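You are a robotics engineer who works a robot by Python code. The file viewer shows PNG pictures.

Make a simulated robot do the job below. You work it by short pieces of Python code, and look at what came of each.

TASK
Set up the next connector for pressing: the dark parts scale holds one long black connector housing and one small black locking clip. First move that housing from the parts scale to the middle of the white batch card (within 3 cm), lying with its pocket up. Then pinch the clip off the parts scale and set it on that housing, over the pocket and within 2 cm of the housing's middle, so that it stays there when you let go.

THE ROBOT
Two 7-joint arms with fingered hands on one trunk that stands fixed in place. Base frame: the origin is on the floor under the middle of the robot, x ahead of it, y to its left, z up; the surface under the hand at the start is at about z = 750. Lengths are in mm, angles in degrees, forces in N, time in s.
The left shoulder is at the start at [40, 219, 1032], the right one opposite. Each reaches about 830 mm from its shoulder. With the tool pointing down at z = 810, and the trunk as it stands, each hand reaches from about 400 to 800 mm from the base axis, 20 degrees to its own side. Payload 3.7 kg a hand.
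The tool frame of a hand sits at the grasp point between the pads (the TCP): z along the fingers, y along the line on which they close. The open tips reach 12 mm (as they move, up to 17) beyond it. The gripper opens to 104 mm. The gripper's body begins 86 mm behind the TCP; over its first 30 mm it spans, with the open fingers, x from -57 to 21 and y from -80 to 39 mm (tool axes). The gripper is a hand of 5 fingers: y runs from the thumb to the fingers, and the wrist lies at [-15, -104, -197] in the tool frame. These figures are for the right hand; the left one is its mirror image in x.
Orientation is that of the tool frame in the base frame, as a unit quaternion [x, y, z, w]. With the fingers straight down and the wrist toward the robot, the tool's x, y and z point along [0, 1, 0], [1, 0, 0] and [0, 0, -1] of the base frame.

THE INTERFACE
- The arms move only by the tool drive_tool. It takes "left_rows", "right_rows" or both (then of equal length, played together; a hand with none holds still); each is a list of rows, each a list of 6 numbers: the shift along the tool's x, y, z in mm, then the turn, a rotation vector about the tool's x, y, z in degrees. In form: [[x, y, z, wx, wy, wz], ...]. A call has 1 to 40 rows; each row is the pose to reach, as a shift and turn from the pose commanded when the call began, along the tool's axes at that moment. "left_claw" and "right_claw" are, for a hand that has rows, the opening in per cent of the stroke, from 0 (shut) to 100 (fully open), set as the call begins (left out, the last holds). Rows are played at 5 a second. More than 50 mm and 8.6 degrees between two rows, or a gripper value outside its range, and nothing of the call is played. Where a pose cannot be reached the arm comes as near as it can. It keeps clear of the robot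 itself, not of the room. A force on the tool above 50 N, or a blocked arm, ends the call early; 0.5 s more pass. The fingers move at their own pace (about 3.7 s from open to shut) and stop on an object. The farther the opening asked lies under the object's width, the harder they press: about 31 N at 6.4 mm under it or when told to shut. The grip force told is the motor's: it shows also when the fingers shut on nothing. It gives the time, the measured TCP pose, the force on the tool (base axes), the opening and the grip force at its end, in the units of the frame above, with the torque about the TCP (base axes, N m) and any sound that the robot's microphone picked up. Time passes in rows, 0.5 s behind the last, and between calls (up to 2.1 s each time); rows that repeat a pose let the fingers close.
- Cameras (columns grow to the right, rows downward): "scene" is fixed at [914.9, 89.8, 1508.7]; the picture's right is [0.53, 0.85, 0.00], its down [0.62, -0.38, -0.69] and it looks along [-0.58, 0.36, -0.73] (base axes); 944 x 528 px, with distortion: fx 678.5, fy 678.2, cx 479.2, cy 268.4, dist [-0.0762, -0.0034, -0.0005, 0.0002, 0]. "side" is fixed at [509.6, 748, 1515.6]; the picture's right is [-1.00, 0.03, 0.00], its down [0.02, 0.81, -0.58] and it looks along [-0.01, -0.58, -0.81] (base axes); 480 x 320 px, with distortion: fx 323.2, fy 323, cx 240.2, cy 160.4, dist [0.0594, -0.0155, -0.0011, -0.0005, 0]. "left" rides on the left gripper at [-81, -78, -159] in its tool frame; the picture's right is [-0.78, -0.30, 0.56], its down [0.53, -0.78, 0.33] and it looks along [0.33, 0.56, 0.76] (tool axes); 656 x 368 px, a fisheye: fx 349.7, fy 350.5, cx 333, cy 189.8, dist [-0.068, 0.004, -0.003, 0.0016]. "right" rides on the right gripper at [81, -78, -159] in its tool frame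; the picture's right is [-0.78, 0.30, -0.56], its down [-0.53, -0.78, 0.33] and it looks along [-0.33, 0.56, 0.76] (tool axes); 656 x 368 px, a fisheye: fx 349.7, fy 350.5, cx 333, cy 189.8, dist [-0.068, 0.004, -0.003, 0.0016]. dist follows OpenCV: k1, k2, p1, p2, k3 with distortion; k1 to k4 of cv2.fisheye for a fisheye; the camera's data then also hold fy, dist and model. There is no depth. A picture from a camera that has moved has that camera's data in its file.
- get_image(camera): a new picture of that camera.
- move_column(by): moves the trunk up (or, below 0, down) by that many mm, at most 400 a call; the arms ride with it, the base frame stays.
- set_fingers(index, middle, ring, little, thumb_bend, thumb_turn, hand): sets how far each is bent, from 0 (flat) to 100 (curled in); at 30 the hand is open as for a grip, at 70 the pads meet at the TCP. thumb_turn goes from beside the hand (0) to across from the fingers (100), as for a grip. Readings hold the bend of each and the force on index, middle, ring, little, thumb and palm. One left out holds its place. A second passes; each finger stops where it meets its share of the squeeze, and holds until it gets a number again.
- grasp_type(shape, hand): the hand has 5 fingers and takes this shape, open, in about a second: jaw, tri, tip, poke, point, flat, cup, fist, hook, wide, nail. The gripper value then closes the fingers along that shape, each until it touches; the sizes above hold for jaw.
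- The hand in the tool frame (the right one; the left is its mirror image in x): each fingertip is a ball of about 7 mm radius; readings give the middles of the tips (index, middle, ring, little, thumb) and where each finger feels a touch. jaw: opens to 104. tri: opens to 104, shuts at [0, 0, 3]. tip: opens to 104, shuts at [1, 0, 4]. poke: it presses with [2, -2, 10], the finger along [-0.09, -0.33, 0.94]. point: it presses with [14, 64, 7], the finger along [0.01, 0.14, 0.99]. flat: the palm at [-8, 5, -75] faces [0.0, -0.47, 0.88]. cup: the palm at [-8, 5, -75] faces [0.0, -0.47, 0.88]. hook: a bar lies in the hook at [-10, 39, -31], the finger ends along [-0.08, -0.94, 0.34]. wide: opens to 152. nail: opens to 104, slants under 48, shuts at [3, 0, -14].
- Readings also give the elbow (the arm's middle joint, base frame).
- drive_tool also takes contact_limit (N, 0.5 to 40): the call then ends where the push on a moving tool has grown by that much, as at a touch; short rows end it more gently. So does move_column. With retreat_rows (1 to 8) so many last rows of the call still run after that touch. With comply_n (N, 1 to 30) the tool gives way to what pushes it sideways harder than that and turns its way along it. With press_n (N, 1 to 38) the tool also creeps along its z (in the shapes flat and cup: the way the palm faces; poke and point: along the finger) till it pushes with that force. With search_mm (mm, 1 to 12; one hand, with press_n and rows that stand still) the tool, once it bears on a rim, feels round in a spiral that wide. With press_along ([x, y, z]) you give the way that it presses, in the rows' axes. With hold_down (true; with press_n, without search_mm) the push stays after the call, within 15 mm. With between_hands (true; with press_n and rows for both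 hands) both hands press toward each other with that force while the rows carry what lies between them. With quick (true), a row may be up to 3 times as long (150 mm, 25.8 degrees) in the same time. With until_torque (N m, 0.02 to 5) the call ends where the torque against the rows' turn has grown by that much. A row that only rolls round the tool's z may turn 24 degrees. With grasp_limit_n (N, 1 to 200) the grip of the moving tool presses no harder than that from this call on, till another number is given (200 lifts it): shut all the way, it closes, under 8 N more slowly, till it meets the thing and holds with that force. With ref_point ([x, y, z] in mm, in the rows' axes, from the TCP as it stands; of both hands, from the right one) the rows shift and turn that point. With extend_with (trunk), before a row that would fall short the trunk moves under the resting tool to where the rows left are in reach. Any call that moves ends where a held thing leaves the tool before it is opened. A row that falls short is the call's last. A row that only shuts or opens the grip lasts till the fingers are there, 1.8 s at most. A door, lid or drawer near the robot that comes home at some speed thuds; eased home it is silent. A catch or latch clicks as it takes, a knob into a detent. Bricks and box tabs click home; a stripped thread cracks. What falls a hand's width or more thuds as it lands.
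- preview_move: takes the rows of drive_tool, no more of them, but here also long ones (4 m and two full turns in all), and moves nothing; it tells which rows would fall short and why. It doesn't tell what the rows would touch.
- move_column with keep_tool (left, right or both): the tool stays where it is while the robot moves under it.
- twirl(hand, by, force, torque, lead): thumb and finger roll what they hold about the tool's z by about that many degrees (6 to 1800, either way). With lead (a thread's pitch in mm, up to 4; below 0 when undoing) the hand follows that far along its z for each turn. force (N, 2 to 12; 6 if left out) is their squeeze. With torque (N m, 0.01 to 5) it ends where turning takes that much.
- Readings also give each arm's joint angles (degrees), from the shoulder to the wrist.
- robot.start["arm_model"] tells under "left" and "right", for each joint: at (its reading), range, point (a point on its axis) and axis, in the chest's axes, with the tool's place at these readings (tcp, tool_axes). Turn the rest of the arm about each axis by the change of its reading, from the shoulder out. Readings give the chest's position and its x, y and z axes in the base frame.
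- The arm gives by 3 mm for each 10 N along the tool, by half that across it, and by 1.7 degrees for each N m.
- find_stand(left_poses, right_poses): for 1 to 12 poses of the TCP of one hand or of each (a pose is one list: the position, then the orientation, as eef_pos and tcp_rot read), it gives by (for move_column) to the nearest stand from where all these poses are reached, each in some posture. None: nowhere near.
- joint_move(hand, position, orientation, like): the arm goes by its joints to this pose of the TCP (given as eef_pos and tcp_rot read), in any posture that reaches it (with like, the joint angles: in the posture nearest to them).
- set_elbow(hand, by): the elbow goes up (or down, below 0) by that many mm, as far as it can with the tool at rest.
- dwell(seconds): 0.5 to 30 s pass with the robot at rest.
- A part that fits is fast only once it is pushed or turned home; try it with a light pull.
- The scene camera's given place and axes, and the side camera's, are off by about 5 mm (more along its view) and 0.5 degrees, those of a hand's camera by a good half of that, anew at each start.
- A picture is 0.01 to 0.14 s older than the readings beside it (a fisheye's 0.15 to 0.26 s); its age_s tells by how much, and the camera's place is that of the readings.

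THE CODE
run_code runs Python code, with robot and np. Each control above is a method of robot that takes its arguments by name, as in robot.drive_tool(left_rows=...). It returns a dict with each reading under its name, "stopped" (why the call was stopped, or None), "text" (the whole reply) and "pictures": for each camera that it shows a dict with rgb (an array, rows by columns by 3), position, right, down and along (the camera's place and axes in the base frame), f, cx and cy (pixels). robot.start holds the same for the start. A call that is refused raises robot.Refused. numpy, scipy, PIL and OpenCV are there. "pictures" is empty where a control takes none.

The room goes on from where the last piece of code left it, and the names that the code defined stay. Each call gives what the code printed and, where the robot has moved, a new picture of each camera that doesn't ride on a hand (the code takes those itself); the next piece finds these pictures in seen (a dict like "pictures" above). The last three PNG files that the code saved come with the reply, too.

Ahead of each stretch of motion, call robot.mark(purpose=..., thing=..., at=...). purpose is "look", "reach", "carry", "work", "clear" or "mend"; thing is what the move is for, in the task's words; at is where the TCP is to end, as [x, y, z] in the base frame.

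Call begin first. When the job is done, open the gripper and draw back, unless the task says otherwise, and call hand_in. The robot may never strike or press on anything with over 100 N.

Request:
begin()

```text
The code runs in /workdir/runs/start0.
time: 0.0
left_eef_pos: [339.6, 479.2, 1052.4]
left_tcp_rot: [0.707, 0.708, 0.0, 0.0]
left_force: [0.2, 0.2, 0.2]
left_wrist_torque: [0.03, -0.02, -0.01]
left_grip_width: 103.6
left_grasp_force: 0.0
left_shape: jaw
left_bend: [30.0, 30.0, 30.0, 30.0, 30.0, 97.0]
left_finger forces: [0.1, 0.1, 0.1, 0.0, 0.0, 0.0]
left_fingertips: [[-5.2, 58.1, 2.8], [11.7, 58.6, 3.6], [28.7, 59.5, -0.5], [43.5, 57.0, -19.1], [0.1, -58.5, 1.4]]
left_joint angles: [46.0, 112.6, -17.9, 105.6, 109.8, -76.9, 7.9]
left_elbow: [-30.7, 514.5, 1127.7]
right_eef_pos: [458.1, 27.4, 1015.2]
right_tcp_rot: [0.707, 0.707, -0.001, 0.0]
right_force: [0.3, -0.1, -0.5]
right_wrist_torque: [0.0, -0.01, 0.0]
right_grip_width: 103.7
right_grasp_force: 0.1
right_shape: jaw
right_bend: [30.0, 30.0, 30.0, 30.0, 30.0, 97.0]
right_finger forces: [0.1, 0.1, 0.0, 0.1, 0.0, 0.0]
right_fingertips: [[6.5, 57.8, 2.3], [-11.5, 59.6, 2.9], [-27.7, 59.1, -0.2], [-42.3, 57.3, -18.7], [0.2, -59.3, 1.5]]
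right_joint angles: [115.3, 14.0, -84.4, 98.6, -100.9, 94.4, -96.3]
right_elbow: [321.4, -276.3, 1167.3]
trunk travel left (down, up): [-269.0, 202.0]
chest position: [0.5, 3.7, 1031.6]
chest axes: [[1.0, -0.0002, -0.0004], [0.0002, 1.0, -0.0021], [0.0004, 0.0021, 1.0]]
at 0 s; pictures: scene, side
```

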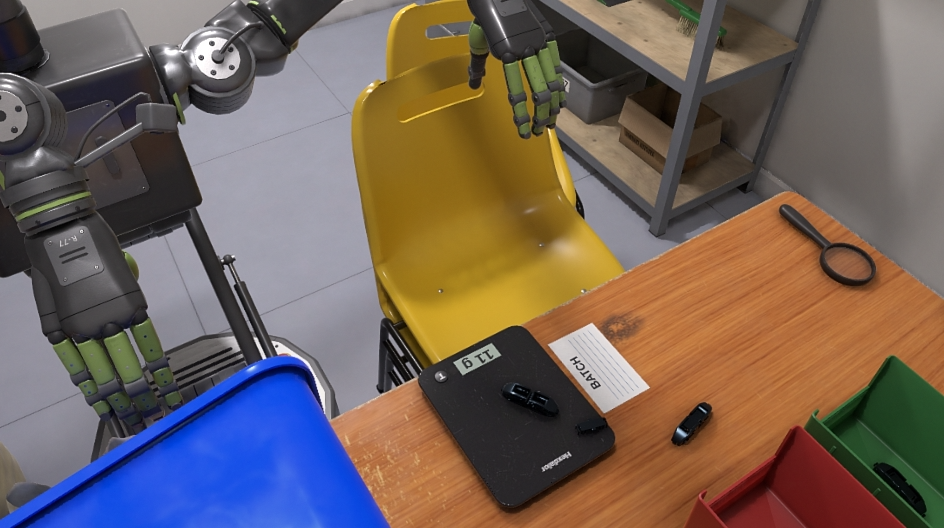

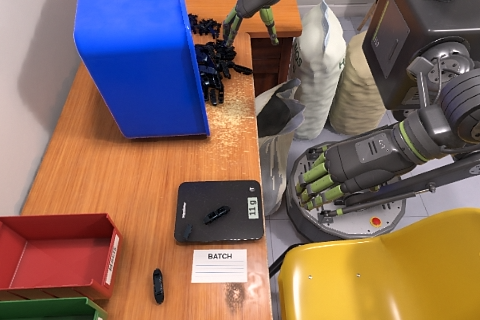

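```python
import cv2, numpy as np
from PIL import Image
print(robot.start.keys())
P=robot.start['pictures']
for k,v in P.items(): print(k,{a:(b if a!='rgb' else b.shape) for a,b in v.items()})
def crop(p,box,s,name):
    im=Image.fromarray(p['rgb']).crop(box); im=im.resize((im.width*s,im.height*s),Image.BICUBIC); im.save(name)
crop(P['scene'],(480,310,730,460),5,'a.png')
crop(P['side'],(140,170,280,310),7,'b.png')
print(robot.start['arm_model'])
```

```text
dict_keys(['stopped', 'text', 'time', 'left_eef_pos', 'left_tcp_rot', 'left_force', 'left_wrist_torque', 'left_grip_width', 'left_grasp_force', 'left_shape', 'left_bend', 'left_finger forces', 'left_fingertips', 'left_joint angles', 'left_elbow', 'right_eef_pos', 'right_tcp_rot', 'right_force', 'right_wrist_torque', 'right_grip_width', 'right_grasp_force', 'right_shape', 'right_bend', 'right_finger forces', 'right_fingertips', 'right_joint angles', 'right_elbow', 'trunk travel left (down, up)', 'chest position', 'chest axes', 'pictures', 'arm_model'])
scene {'position': array([ 914.9,   89.8, 1508.7]), 'right': array([0.5283, 0.8491, 0.    ]), 'down': array([ 0.6173, -0.3841, -0.6866]), 'along': array([-0.583 ,  0.3628, -0.727 ]), 'f': 678.5, 'cx': 479.2, 'cy': 268.4, 'fy': 678.2, 'dist': array([-0.0762, -0.0034, -0.0005,  0.0002,  0.    ]), 'model': 'radial', 'age_s': 0.092, 'rgb': (528, 944, 3)}
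right {'position': array([ 379.3,  108.8, 1174.9]), 'right': array([ 0.2957, -0.7757,  0.5576]), 'down': array([-0.7776, -0.5345, -0.331 ]), 'along': array([ 0.5549, -0.3358, -0.7612]), 'f': 349.7, 'cx': 333.0, 'cy': 189.8, 'fy': 350.5, 'dist': array([-0.068 ,  0.004 , -0.003 ,  0.0016]), 'model': 'fisheye', 'age_s': 0.226, 'rgb': (368, 656, 3)}
left {'position': array([ 262.2,  399.3, 1209.8]), 'right': array([-0.297 , -0.7759, -0.5566]), 'down': array([-0.7769,  0.5352, -0.3316]), 'along': array([ 0.5552,  0.3338, -0.7617]), 'f': 349.7, 'cx': 333.0, 'cy': 189.8, 'fy': 350.5, 'dist': array([-0.068 ,  0.004 , -0.003 ,  0.0016]), 'model': 'fisheye', 'age_s': 0.166, 'rgb': (368, 656, 3)}
side {'position': array([ 509.6,  748. , 1515.6]), 'right': array([-0.9997,  0.0256,  0.    ]), 'down': array([ 0.0209,  0.8138, -0.5808]), 'along': array([-0.0149, -0.5806, -0.8141]), 'f': 323.2, 'cx': 240.2, 'cy': 160.4, 'fy': 323.0, 'dist': array([ 0.0594, -0.0155, -0.0011, -0.0005,  0.    ]), 'model': 'radial', 'age_s': 0.08, 'rgb': (320, 480, 3)}
{'left': {'at': [46.05, 112.59, -17.86, 105.61, 109.76, -76.85, 7.91], 'range': [[-66.0, 170.0], [-23.0, 147.0], [-147.0, 147.0], [2.0, 144.0], [-164.0, 164.0], [-115.0, 115.0], [-172.0, 172.0]], 'point': [[39.6, 148.4, 0.9], [39.6, 217.0, 1.1], [13.2, 304.8, 26.6], [-30.9, 512.0, 96.0], [53.4, 517.7, 141.2], [233.9, 490.7, 220.6], [267.1, 490.8, 176.7]], 'axis': [[0.0, -1.0, -0.0021], [0.6938, -0.0015, 0.7202], [0.2767, -0.9227, -0.2685], [0.42, 0.3674, -0.8298], [-0.9069, 0.1357, -0.3989], [-0.11, -0.9901, -0.0867], [-0.6024, -0.003, 0.7982]], 'slides': [False, False, False, False, False, False, False], 'tcp': [338.5, 476.4, 23.4], 'tool_axes': [[0.0001, 1.0, 0.0038], [1.0, -0.0001, 0.0007], [0.0007, 0.0038, -1.0]]}, 'right': {'at': [115.27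, 14.04, -84.37, 98.59, -100.88, 94.36, -96.33], 'range': [[-66.0, 170.0], [-23.0, 147.0], [-147.0, 147.0], [2.0, 144.0], [-164.0, 164.0], [-115.0, 115.0], [-172.0, 172.0]], 'point': [[39.6, -152.8, 0.3], [39.6, -221.3, 0.1], [123.0, -244.5, 39.5], [321.3, -279.2, 135.3], [343.3, -188.4, 156.2], [351.9, 8.9, 182.1], [385.0, 9.0, 138.2]], 'axis': [[0.0, -1.0, -0.0021], [0.4272, 0.0019, -0.9042], [0.8772, -0.2435, 0.4139], [-0.4466, -0.097, 0.8894], [0.0434, 0.9906, 0.1299], [-0.7933, 0.1132, -0.5982], [0.6022, 0.0016, -0.7983]], 'slides': [False, False, False, False, False, False, False], 'tcp': [456.5, 24.3, -15.0], 'tool_axes': [[0.0014, 1.0, 0.0031], [1.0, -0.0014, 0.0005], [0.0005, 0.0031, -1.0]]}}
at 0 s; pictures: a.png, b.png
```

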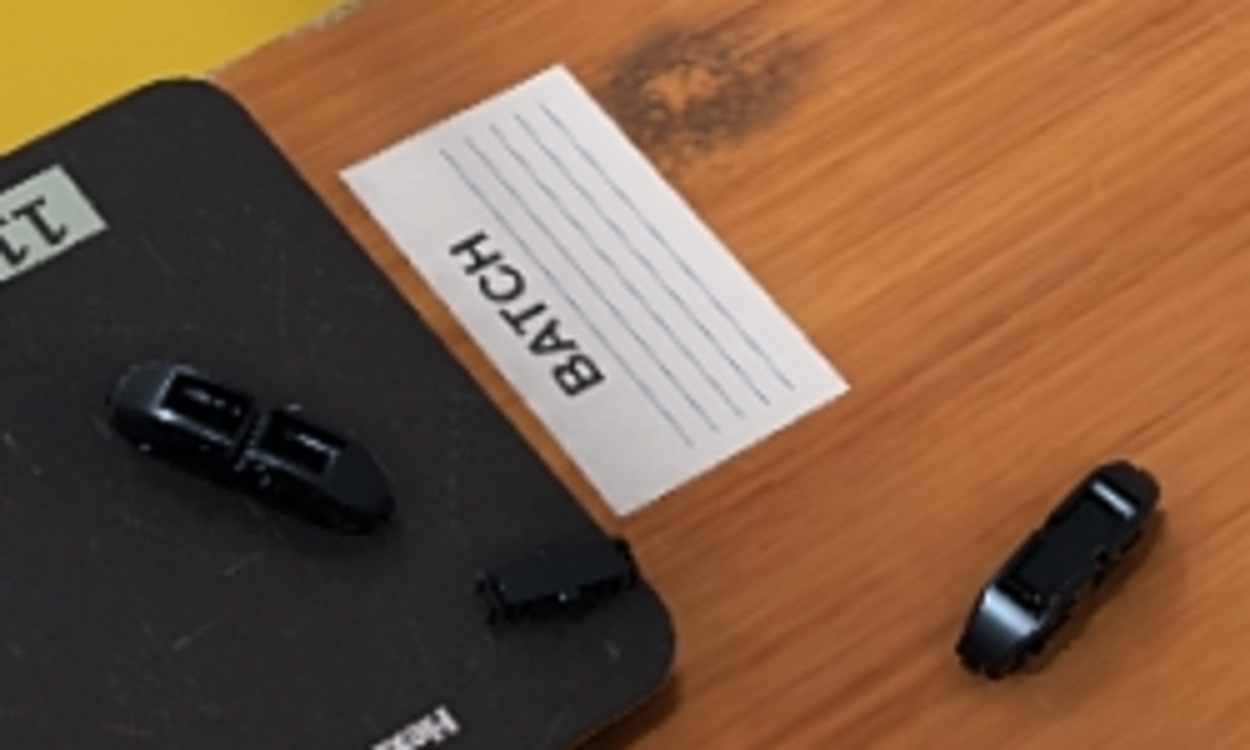

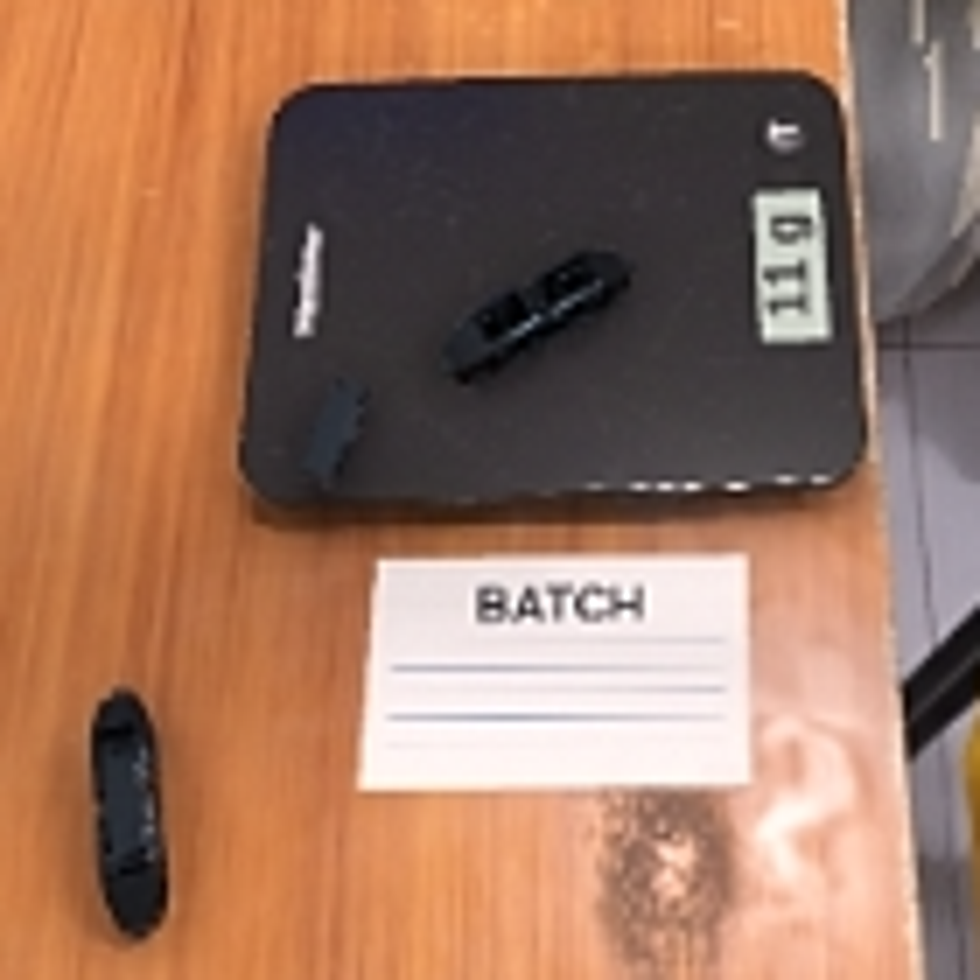

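```python
def ray(p,u,v):
    K=np.array([[p['f'],0,p['cx']],[0,p.get('fy',p['f']),p['cy']],[0,0,1]])
    pt=np.array([[[u,v]]],float)
    if p['model']=='fisheye': q=cv2.fisheye.undistortPoints(pt,K,np.array(p['dist'],float))
    else: q=cv2.undistortPoints(pt,K,np.array(p['dist'],float))
    x,y=q[0,0]; d=p['right']*x+p['down']*y+p['along']
    return np.array(p['position'],float),d/np.linalg.norm(d)
def onz(p,u,v,z):
    o,d=ray(p,u,v); return o+d*(z-o[2])/d[2]
def proj(p,X):
    X=np.atleast_2d(np.array(X,float))-p['position']
    C=np.stack([X@p['right'],X@p['down'],X@p['along']],1)
    K=np.array([[p['f'],0,p['cx']],[0,p.get('fy',p['f']),p['cy']],[0,0,1]])
    if p['model']=='fisheye': q,_=cv2.fisheye.projectPoints(C[None],np.zeros(3),np.zeros(3),K,np.array(p['dist'],float))
    else: q,_=cv2.projectPoints(C,np.zeros(3),np.zeros(3),K,np.array(p['dist'],float))
    return q.reshape(-1,2)
def tri(*obs):
    A=np.zeros((3,3));b=np.zeros(3);R=[]
    for p,u,v in obs:
        o,d=ray(p,u,v);M=np.eye(3)-np.outer(d,d);A+=M;b+=M@o;R.append((o,M))
    X=np.linalg.solve(A,b)
    return X,[float(np.linalg.norm(M@(X-o))) for o,M in R]
np.set_printoptions(precision=2,suppress=True)
S,D=P['scene'],P['side']
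a=lambda x,y:(S,480+x/5-.5,310+y/5-.5)
b=lambda x,y:(D,140+x/7-.5,170+y/7-.5)
for n,pa,pb in [('c1',(339,174),(748,553)),('c2',(560,64),(750,785)),('c3',(851,387),(359,789)),('c4',(622,517),(379,559)),('h1',(108,395),(630,262)),('h2',(392,508),(445,365)),('hm',(255,425),(533,300)),('clip',(555,572),(335,428)),('disp',(60,165),(759,343)),('done',(1060,545),(125,805))]:
    print(n,tri(a(*pa),b(*pb)),onz(*a(*pa),750),onz(*b(*pb),750))
Image.fromarray(P['left']['rgb']).resize((1312,736),Image.BICUBIC).save('a.png')
Image.fromarray(P['right']['rgb']).resize((1312,736),Image.BICUBIC).save('b.png')
```

```text
c1 (array([486.61, 467.96, 759.18]), [1.2257718404468005, 1.225771840446882]) [480.18 472.09 750.  ] [487.36 465.31 750.  ]
c2 (array([488.53, 544.08, 759.13]), [1.5240760020454074, 1.524076002045279]) [481.9  548.95 750.  ] [489.57 542.49 750.  ]
c3 (array([614.57, 541.78, 758.45]), [1.203999950571862, 1.2039999505720482]) [610.14 546.25 750.  ] [616.77 540.13 750.  ]
c4 (array([612.91, 466.11, 757.88]), [1.2627827017396367, 1.262782701739542]) [608.62 469.44 750.  ] [615.05 463.89 750.  ]
h1 (array([525.41, 366.74, 780.78]), [1.8502540502470912, 1.8502540502471243]) [507.1  377.64 750.  ] [527.65 352.01 750.  ]
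h2 (array([590.76, 406.84, 783.26]), [1.1393041128103345, 1.1393041128100538]) [574.82 420.83 750.  ] [595.43 392.05 750.  ]
hm (array([559.2 , 387.68, 794.23]), [1.8420977912553338, 1.842097791255089]) [535.35 405.26 750.  ] [563.84 366.79 750.  ]
clip (array([627.03, 429.44, 784.25]), [1.3767786123199541, 1.3767786123200918]) [612.15 444.8  750.  ] [633.73 415.34 750.  ]
disp (array([472.22, 396.63, 788.4 ]), [11.901734717146372, 11.901734717146525]) [436.38 407.8  750.  ] [480.4  386.39 750.  ]
done (array([684.67, 547.34, 772.02]), [2.2450934830602773, 2.2450934830603493]) [675.88 559.72 750.  ] [691.85 542.58 750.  ]
at 0 s; pictures: a.png, b.png
```

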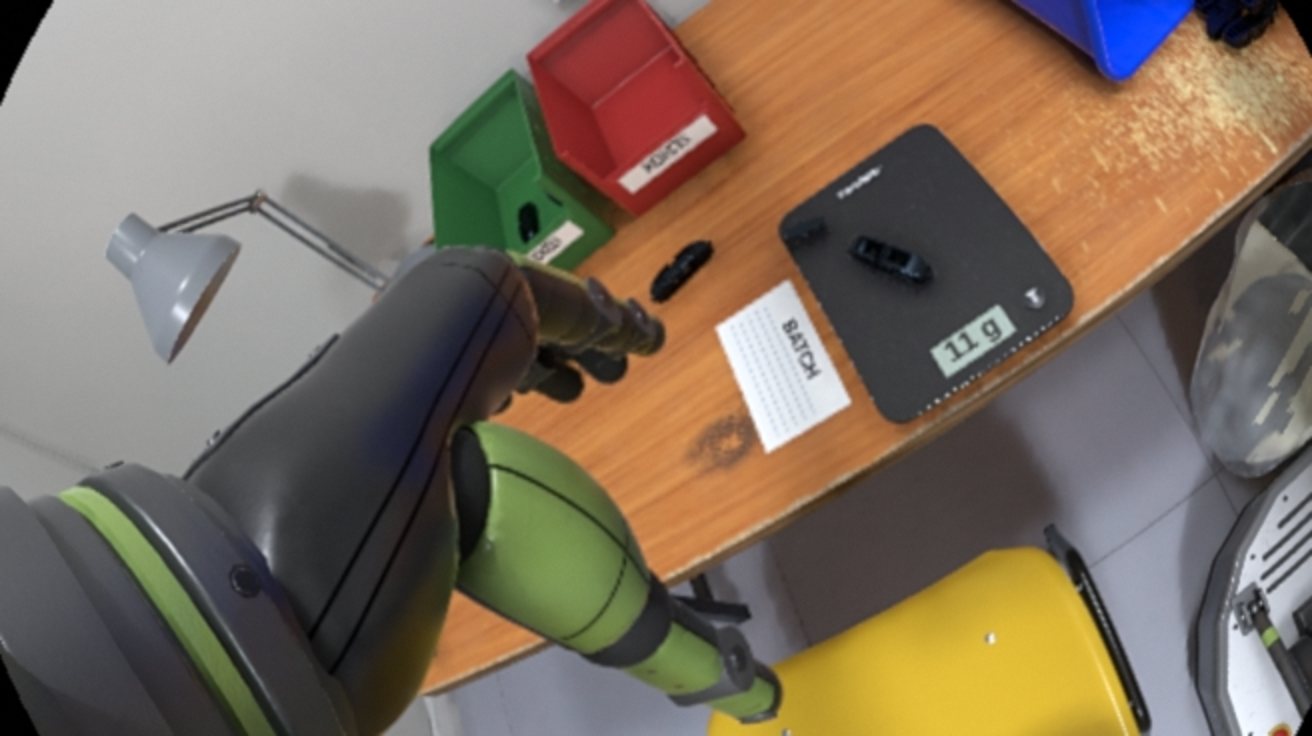

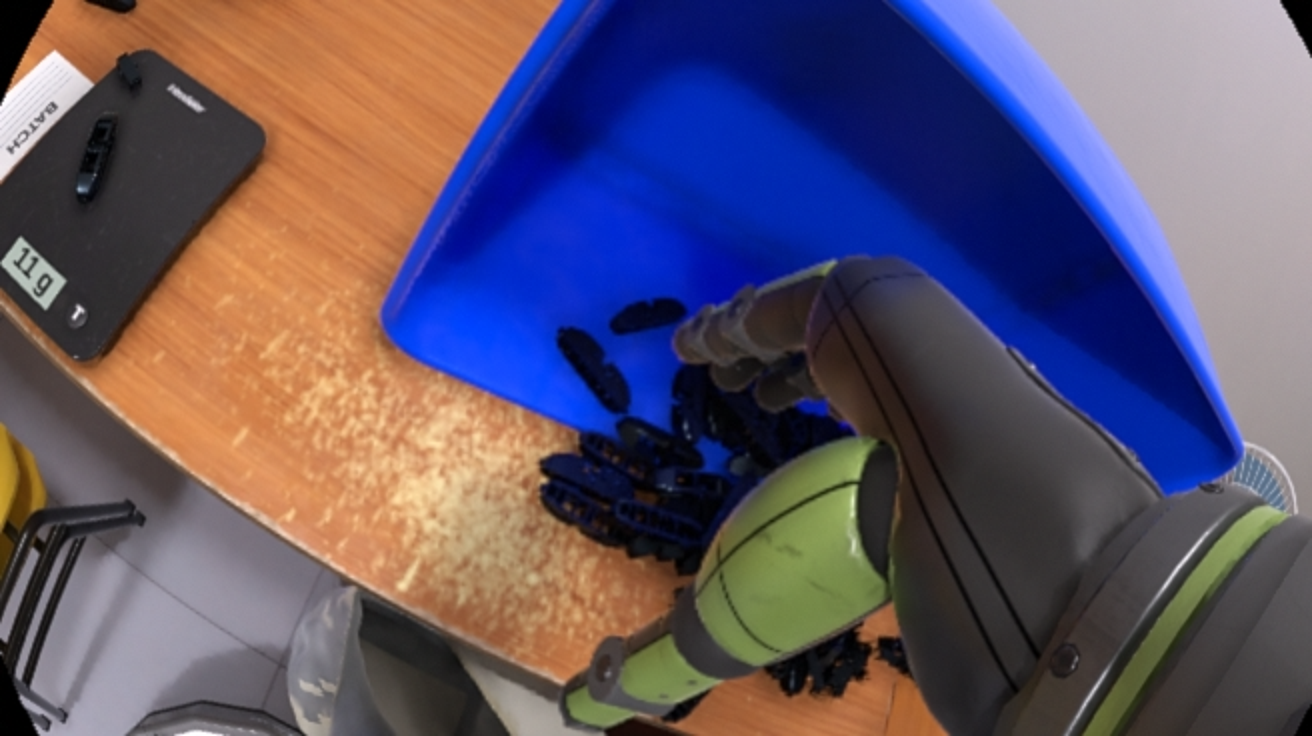

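```python
def grab(cam,n=6):
    ims=[]
    for i in range(n):
        r=robot.get_image(camera=cam); p=r['pictures'][cam]; ims.append(p['rgb'].astype(float))
    p=dict(p); p['avg']=np.mean(ims,0); p['rgb']=np.clip(p['avg']+.5,0,255).astype(np.uint8); return p
A={c:grab(c,8) for c in ['scene','side','left','right']}
def cropg(p,box,s,name=None,g=0.55,pts=None):
    x0,y0,x1,y1=box
    im=p.get('avg',p['rgb'].astype(float))[y0:y1,x0:x1]
    im=cv2.resize(im,None,fx=s,fy=s,interpolation=cv2.INTER_CUBIC)
    im=(np.clip(im/255,0,1)**g*255).astype(np.uint8).copy()
    if pts is not None:
        for q in proj(p,pts): cv2.circle(im,(int(round((q[0]-x0+.5)*s)),int(round((q[1]-y0+.5)*s))),3,(255,0,0),-1)
    if name: Image.fromarray(im).save(name)
    return im
cropg(A['scene'],(495,370,620,450),10,'a.png')
cropg(A['left'],(310,95,480,165),8,'b.png')
cropg(A['right'],(20,15,100,115),10,'c.png')
```

```text
at 0 s; pictures: a.png, b.png, c.png
```

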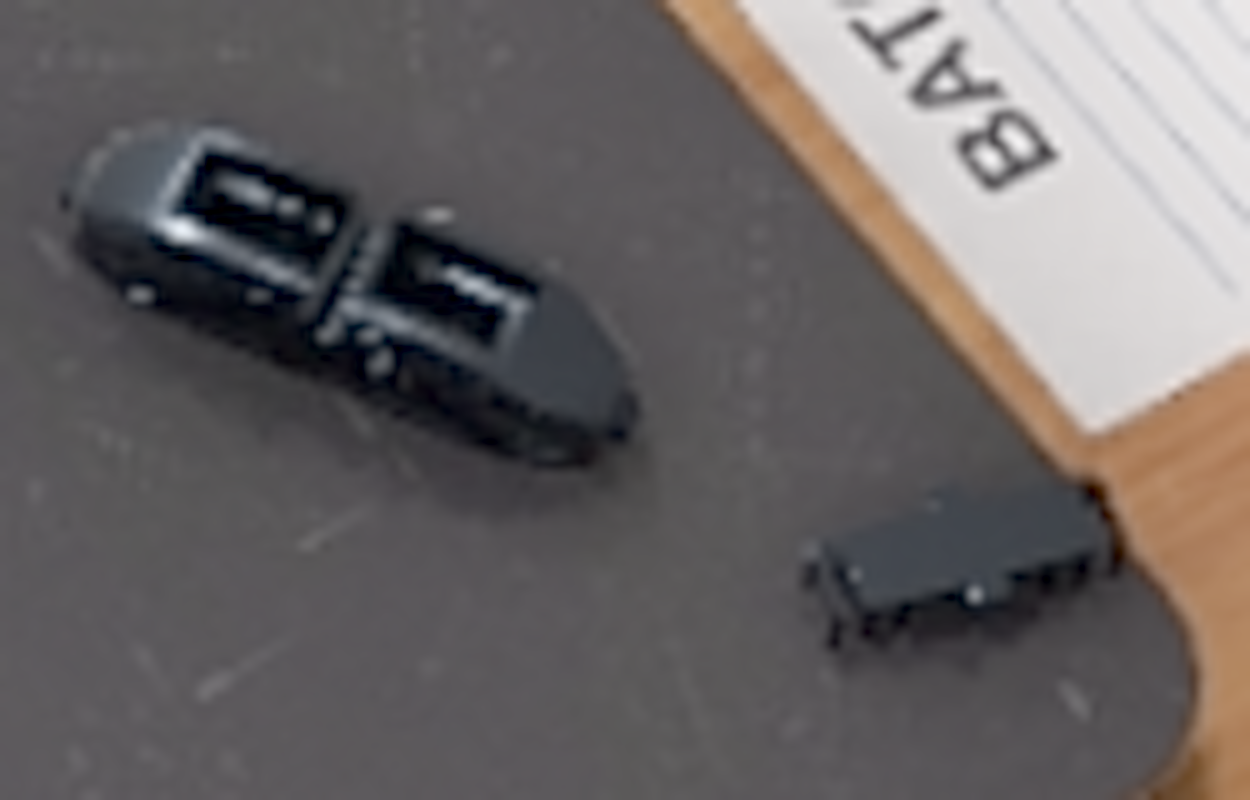

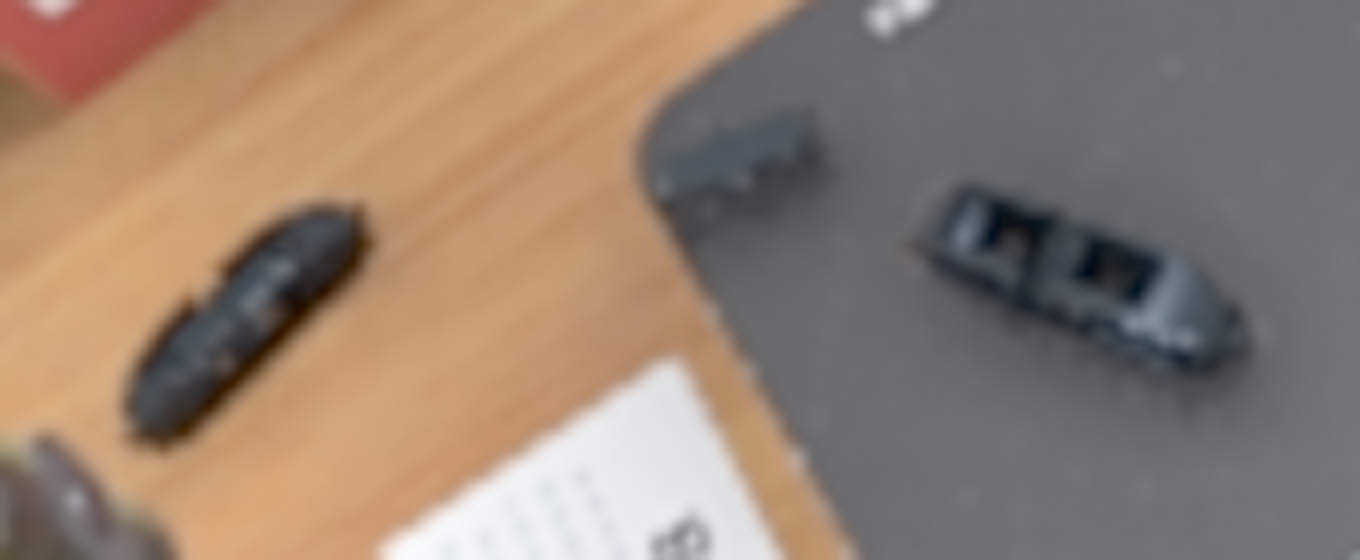

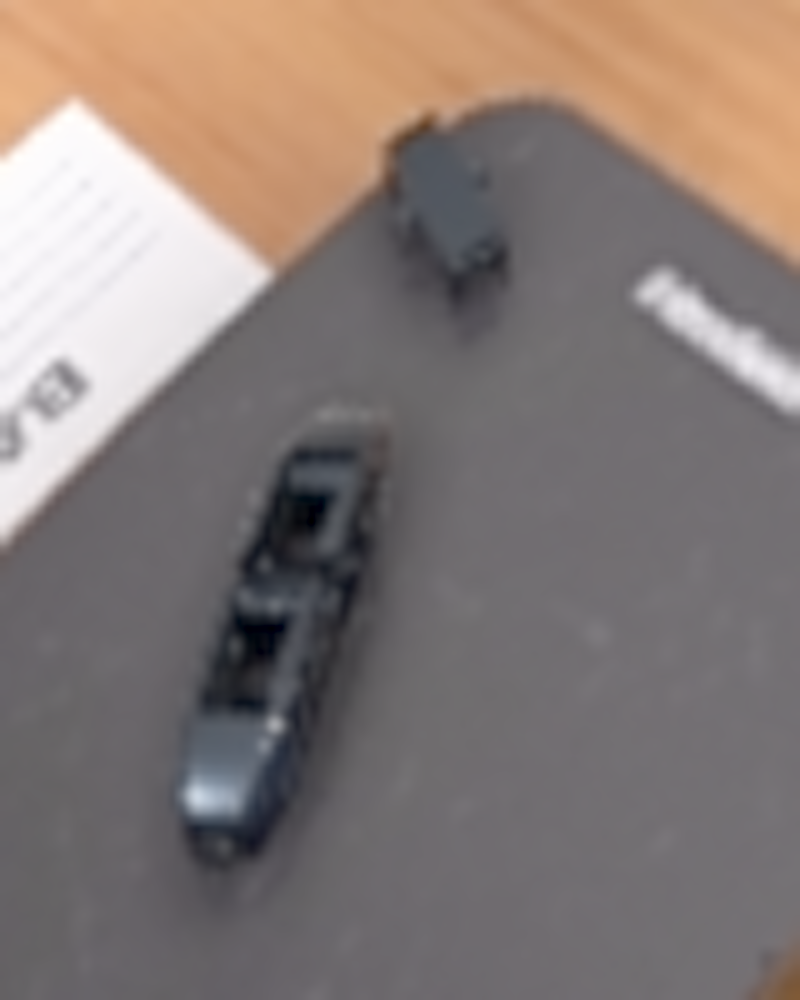

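```python
cropg(A['scene'],(655,390,735,455),14,'a.png',g=.5)
cropg(A['right'],(260,140,380,295),7,'b.png',g=.45)
i1=cropg(A['side'],(145,260,175,310),16,g=.5);i2=cropg(A['side'],(175,195,240,245),16,g=.5)
Image.fromarray(np.hstack([i1,i2])).save('c.png')
```

```text
at 0 s; pictures: a.png, b.png, c.png
```

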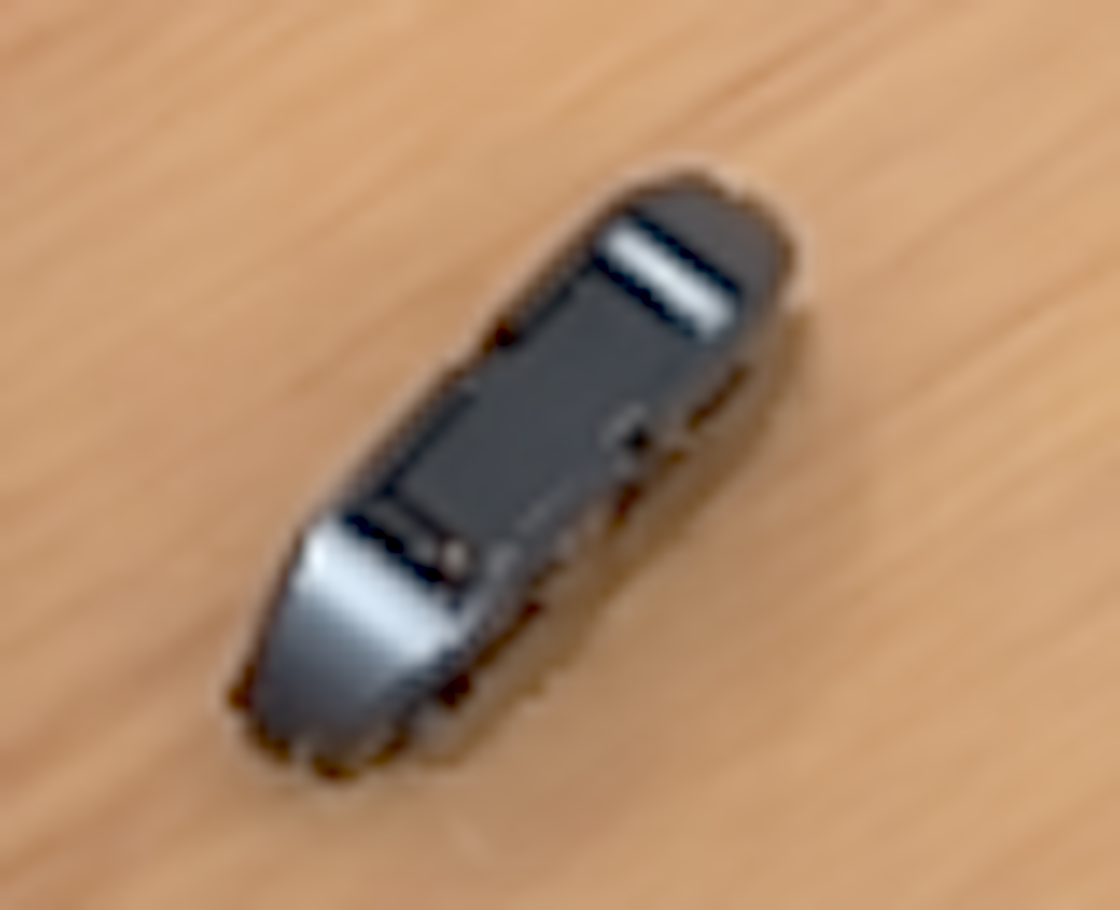

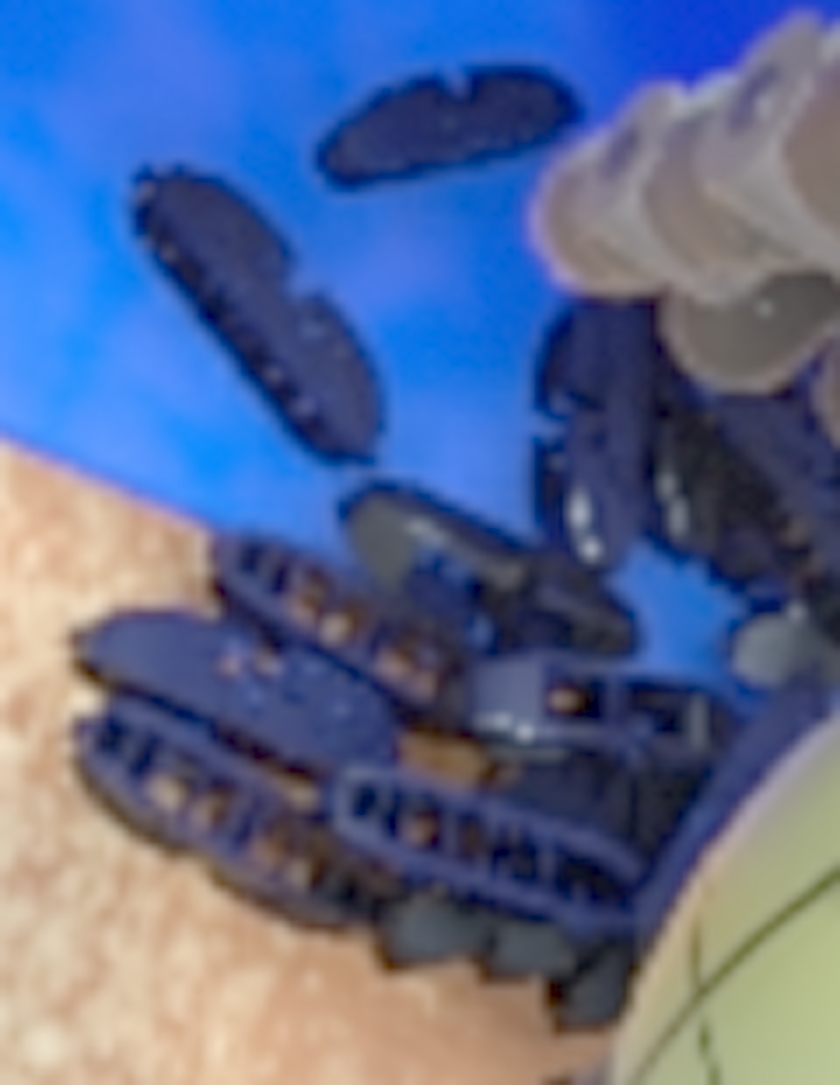

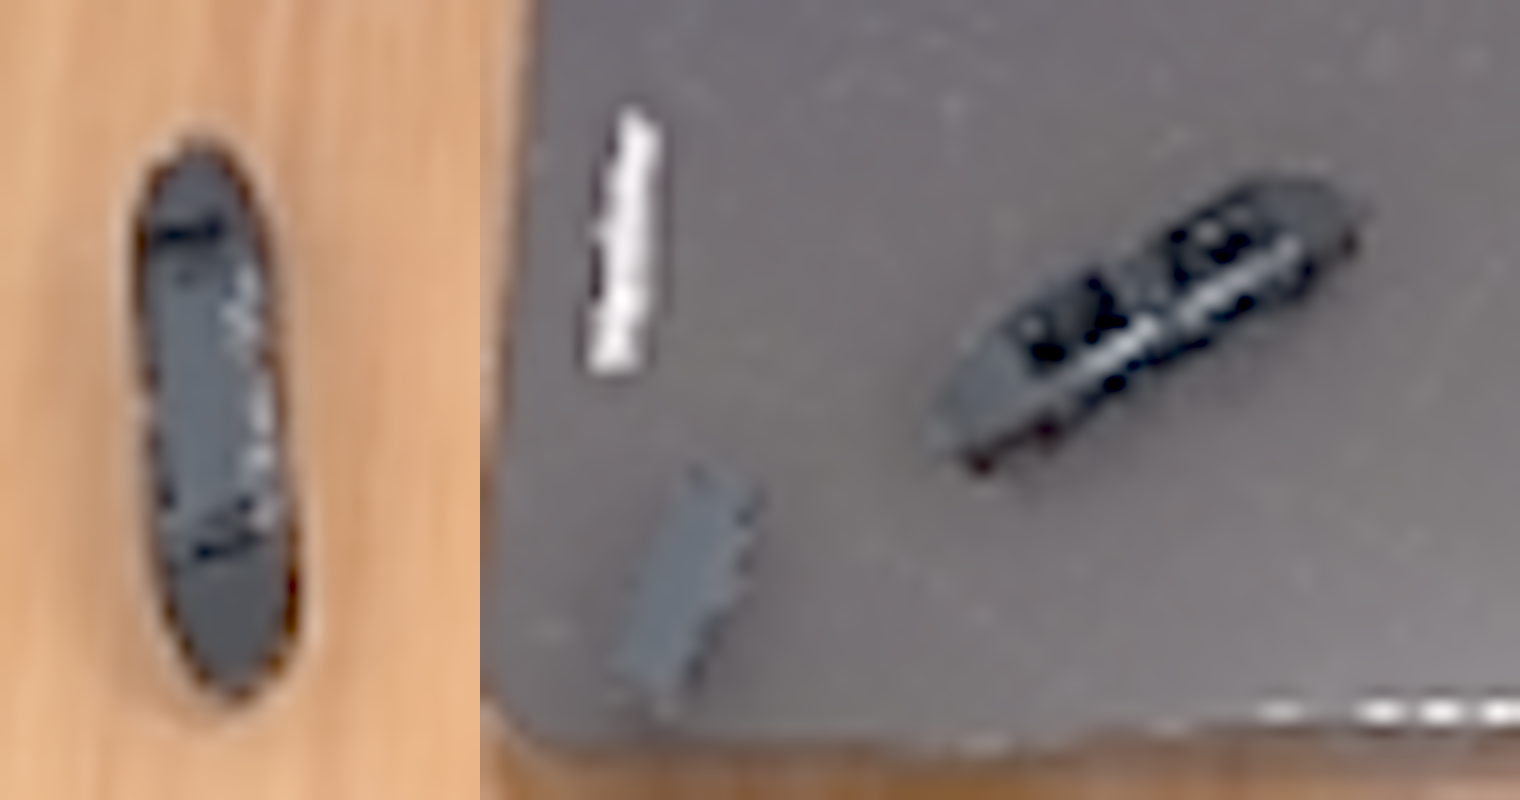

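```python
cropg(A['scene'],(410,310,660,520),5,'a.png',g=.8)
cropg(A['left'],(350,55,550,235),6,'b.png',g=.8)
cropg(A['right'],(0,15,140,190),6,'c.png',g=.8)
```

```text
at 0 s; pictures: a.png, b.png, c.png
```

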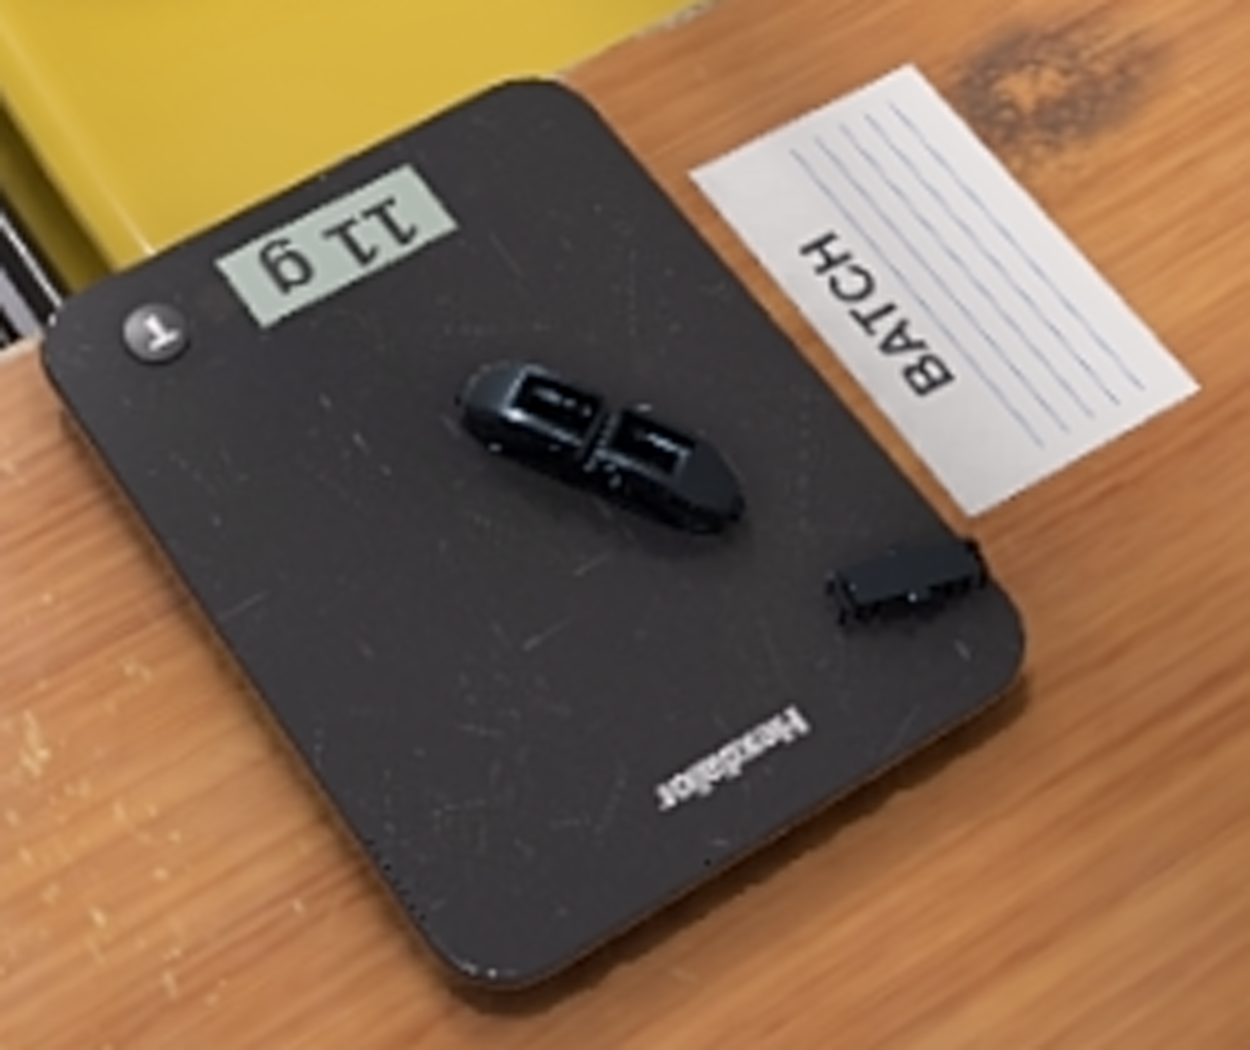

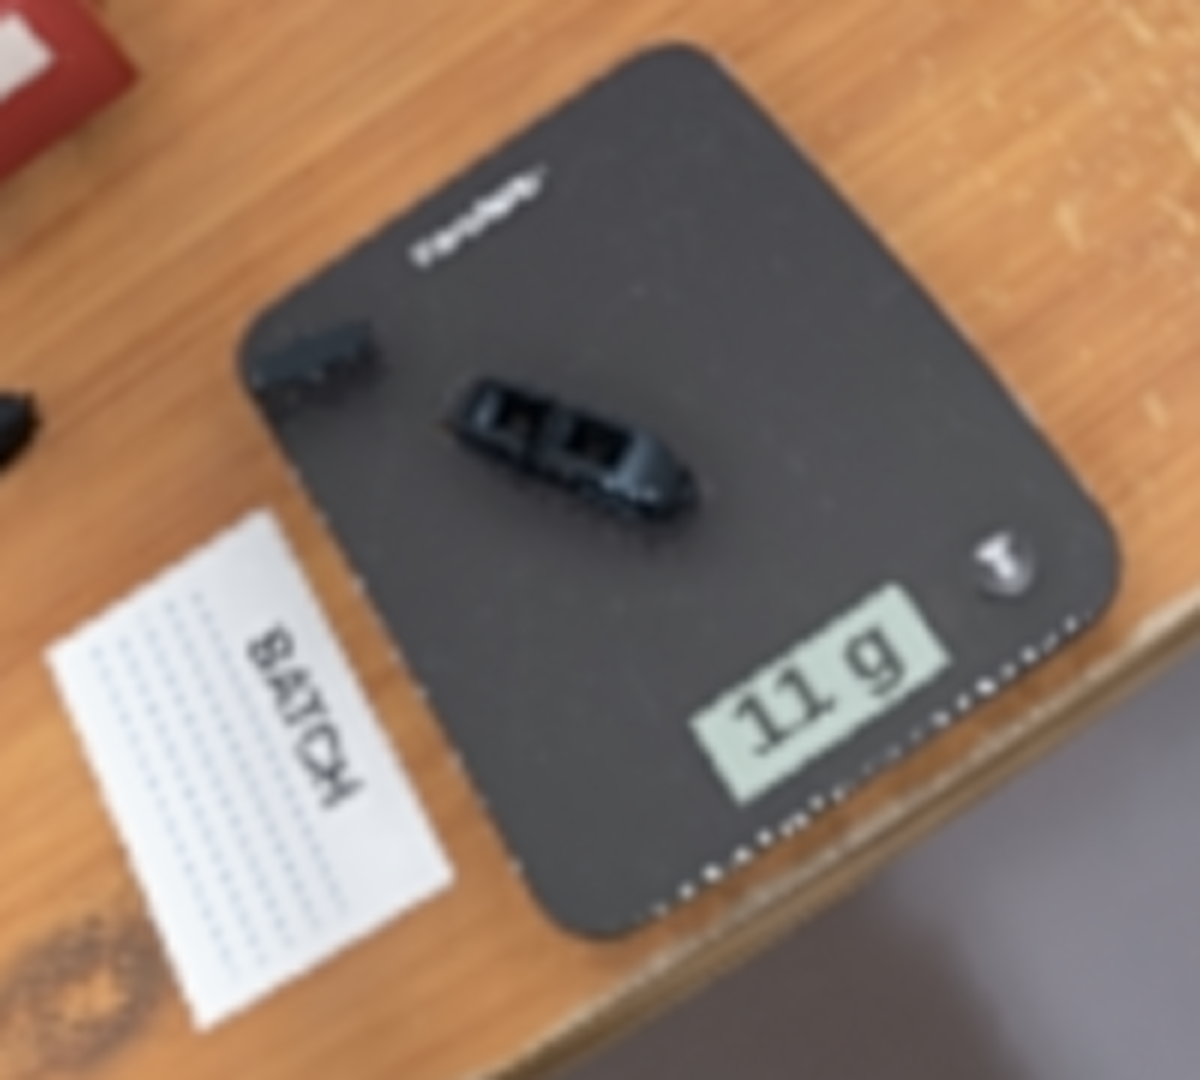

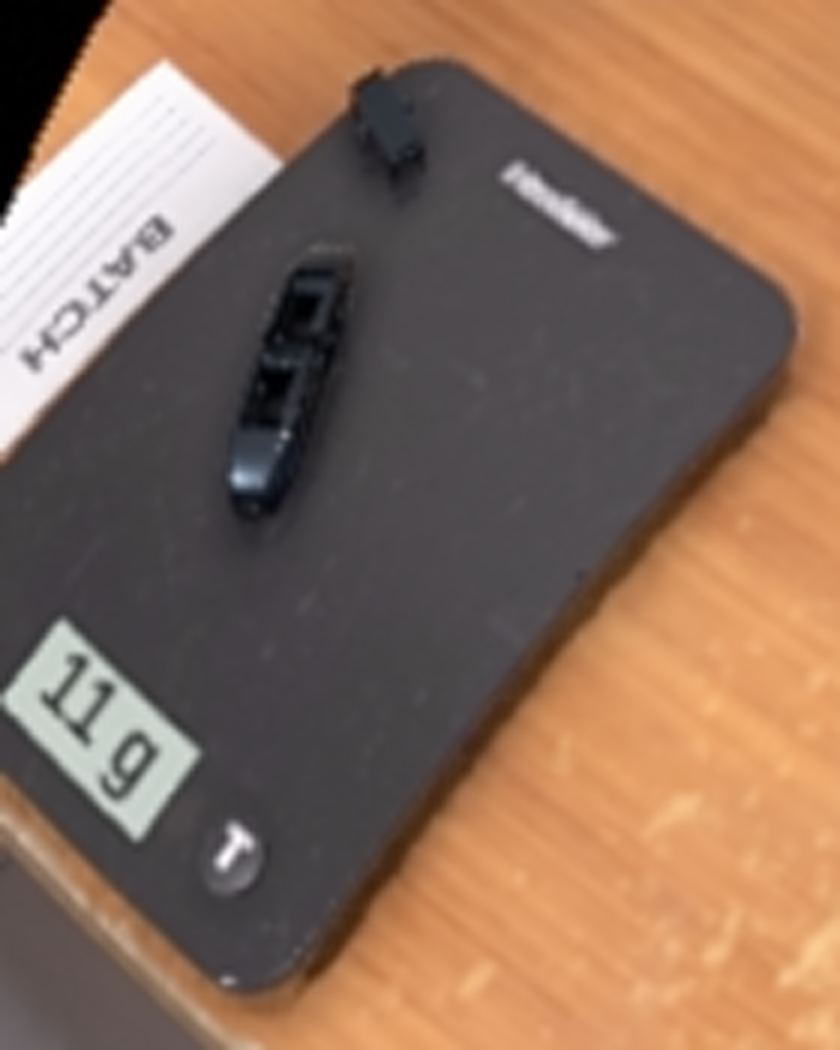

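```python
from scipy.spatial.transform import Rotation as Rot
from scipy.optimize import least_squares
def px(box,s): return lambda x,y:(box[0]+x/s-.5,box[1]+y/s-.5)
fs,fl,fr,fd=px((410,310),5),px((350,55),6),px((0,15),6),px((140,170),7)
for c in A: A[c]['cam']=c
OBS=[]
def add(p,f,d,sig=.35):
    for k,v in d.items(): OBS.append((p,k,np.array(f(*v)),sig))
add(A['scene'],fs,dict(c1=(689,174),c2=(910,64),c3=(1201,387),c4=(972,517),d1=(410,164),d2=(459,226),d3=(263,329),d4=(215,262)))
add(A['left'],fl,dict(c1=(455,882),c2=(201,1033),c3=(43,653),c4=(267,507),d1=(741,806),d2=(688,722),d3=(898,581),d4=(952,660)))
add(A['right'],fr,dict(c3=(165,59),d2=(63,617),d3=(203,754),d4=(139,843)))
add(A['side'],fd,dict(c1=(748,553),c2=(750,785),c3=(359,789),c4=(379,559),d1=(832,340),d2=(761,343),d3=(754,190),d4=(822,188)))
cams=['scene','side','left','right']
def corr(p,e):
    q=dict(p); M=np.stack([p['right'],p['down'],p['along']],1)
    q['position']=p['position']+M@e[:3]; M2=M@Rot.from_rotvec(np.radians(e[3:])).as_matrix()
    q['right'],q['down'],q['along']=M2.T; return q
def BA():
    global E,PT
    names=sorted({o[1] for o in OBS})
    X0=[tri(*[(o[0],*o[2]) for o in OBS if o[1]==n])[0] for n in names]
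    def res(x):
        e=dict(zip(cams,x[:24].reshape(4,6))); X=dict(zip(names,x[24:].reshape(-1,3)))
        r=[(proj(corr(p,e[p['cam']]),X[k])[0]-uv)/sg for p,k,uv,sg in OBS]
        for c in cams: r.append(e[c]/(np.array([3,3,6,.3,.3,.3])*(1 if c in('scene','side') else .6)))
        for g in 'cd':
            z=np.array([X[g+str(i)][2] for i in range(1,5)]); r.append((z-z.mean())/.15)
        return np.concatenate(r)
    s=least_squares(res,np.concatenate([np.zeros(24),np.ravel(X0)]))
    E=dict(zip(cams,s.x[:24].reshape(4,6))); PT=dict(zip(names,s.x[24:].reshape(-1,3)))
    C=np.sqrt(np.diag(np.linalg.inv(s.jac.T@s.jac)))
    print('cost',s.cost,len(s.fun)); print(E)
    for i,n in enumerate(names): print(n,PT[n],C[24+3*i:27+3*i])
    return s
s=BA()
def C_(p): return corr(p,E[p['cam']])
gs,gl,gr,gd=px((495,370),10),px((310,95),8),px((20,15),10),px((175-30,195),16)
Sc,Lc,Rc,Dc=[C_(A[c]) for c in ['scene','left','right','side']]
print('pocket near',tri((Sc,*gs(186,178)),(Lc,*gl(1150,283)),(Rc,*gr(237,712)),(Dc,*gd(1260,207))))
print('pocket far',tri((Sc,*gs(520,320)),(Lc,*gl(955,215)),(Rc,*gr(322,450)),(Dc,*gd(1020,350))))
print('clip',tri((Sc,*gs(965,545)),(Lc,*gl(737,152)),(Rc,*gr(447,198)),(Dc,*gd(685,580))))
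for z in (779,782):
  print([onz(Sc,*gs(*q),z) for q in [(825,545),(865,612),(1112,540),(1075,480)]])
for z in (790,):
  print([onz(Sc,*gs(*q),z) for q in [(205,143),(168,212),(497,352),(540,288)]])
```

```text
cost 7.2461538342407374 88
{'scene': array([ 0.46,  2.22,  2.38, -0.22,  0.07,  0.2 ]), 'side': array([ 0.89,  1.13,  0.47, -0.23,  0.15,  0.19]), 'left': array([ 0.16, -0.2 , -2.82, -0.12, -0.02, -0.13]), 'right': array([ 0.11, -0.39, -1.4 , -0.02,  0.01,  0.09])}
c1 [485.23 469.59 747.65] [1.95 2.   3.68]
c2 [487.39 546.07 747.63] [1.99 2.28 3.68]
c3 [615.14 543.17 747.67] [2.38 2.31 3.67]
c4 [613.15 466.44 747.65] [2.34 2.02 3.67]
d1 [452.52 398.47 766.1 ] [1.85 1.79 3.54]
d2 [477.48 398.53 766.12] [1.88 1.8  3.54]
d3 [477.48 336.92 766.11] [1.87 1.68 3.54]
d4 [452.64 337.08 766.14] [1.82 1.68 3.54]
pocket near (array([538.48, 375.78, 784.21]), [0.7500306044395258, 0.6177232355735839, 0.66729080035547, 1.4068537464817348])
pocket far (array([576.27, 399.39, 784.  ]), [0.5178571117773574, 0.6541136859812425, 0.7718975361700312, 0.828195717278092])
clip (array([627.12, 430.11, 774.12]), [0.46357505423363793, 0.7989596729549027, 0.4018091830078717, 0.09292809913079926])
[array([620.15, 413.86, 779.  ]), array([630.06, 412.33, 779.  ]), array([638.4 , 443.77, 779.  ]), array([629.42, 445.24, 779.  ])]
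[array([621.37, 412.53, 782.  ]), array([631.24, 411.  , 782.  ]), array([639.54, 442.31, 782.  ]), array([630.6 , 443.77, 782.  ])]
[array([537.66, 378.34, 790.  ]), array([543.63, 368.76, 790.  ]), array([581.8 , 391.48, 790.  ]), array([577.2 , 401.29, 790.  ])]
at 0 s; pictures: none, as the robot has not moved
```

```python
def Ryaw(a):
    a=np.radians(a); y=np.array([np.cos(a),np.sin(a),0]); z=np.array([0,0,-1.]); return np.stack([np.cross(y,z),y,z],1)
last=robot.start
cmdP=np.array(last['left_eef_pos'],float); cmdR=Rot.from_quat(last['left_tcp_rot']).as_matrix()
def rel(P_,R_): return list(map(float,np.r_[cmdR.T@(np.array(P_)-cmdP),np.degrees(Rot.from_matrix(cmdR.T@R_).as_rotvec())]))
def ease(t): return t*t*(3-2*t)
def bez(ctrl,R1,n,rs=(0,1)):
    from math import comb
    c=np.array([cmdP]+list(ctrl),float); m=len(c)-1; rv=Rot.from_matrix(cmdR.T@R1).as_rotvec(); out=[]
    for i in range(1,n+1):
        s=ease(i/n); p=sum(comb(m,k)*s**k*(1-s)**(m-k)*c[k] for k in range(m+1))
        u=ease(np.clip((i/n-rs[0])/(rs[1]-rs[0]),0,1))
        out.append((p,cmdR@Rot.from_rotvec(rv*u).as_matrix()))
    return out
def show(r):
    print('t',r['time'],'stopped',r['stopped'])
    for k in ['eef_pos','tcp_rot','force','grip_width','grasp_force','finger forces','fingertips','bend','joint angles']: print(' ',k,r.get('left_'+k))
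    for k in r:
        if 'touch' in k or 'sound' in k: print(' ',k,r[k])
def go(path,**kw):
    global cmdP,cmdR,last
    last=robot.drive_tool(left_rows=[rel(*q) for q in path],**kw)
    if last['stopped']: cmdP=np.array(last['left_eef_pos'],float); cmdR=Rot.from_quat(last['left_tcp_rot']).as_matrix()
    else: cmdP,cmdR=np.array(path[-1][0],float),path[-1][1]
    show(last); return last
H=np.array([557.4,387.6]); CARD=np.mean([PT['c%d'%i] for i in range(1,5)],0); print(CARD)
path=bez([[*H,980],[*H,835]],Ryaw(-58),14)
rows=[rel(*q) for q in path]+[rel([*H,783],Ryaw(-58)),rel([*H,830],Ryaw(-58)),rel([*CARD[:2],830],Ryaw(-30)),rel([*CARD[:2],765],Ryaw(-30)),rel([*CARD[:2],830],Ryaw(-30)),rel([627,430,830],Ryaw(-16)),rel([627,430,760],Ryaw(-16))]
print(robot.preview_move(left_rows=rows)['text'])
```

```text
[550.23 506.32 747.65]
every row is in reach
left fingertips at the last pose, as now bent (base frame): [[680.0, 408.0, 758.0], [686.0, 425.0, 757.0], [692.0, 441.0, 761.0], [693.0, 456.0, 780.0], [570.0, 447.0, 759.0]]
at 0 s; pictures: scene, side
```

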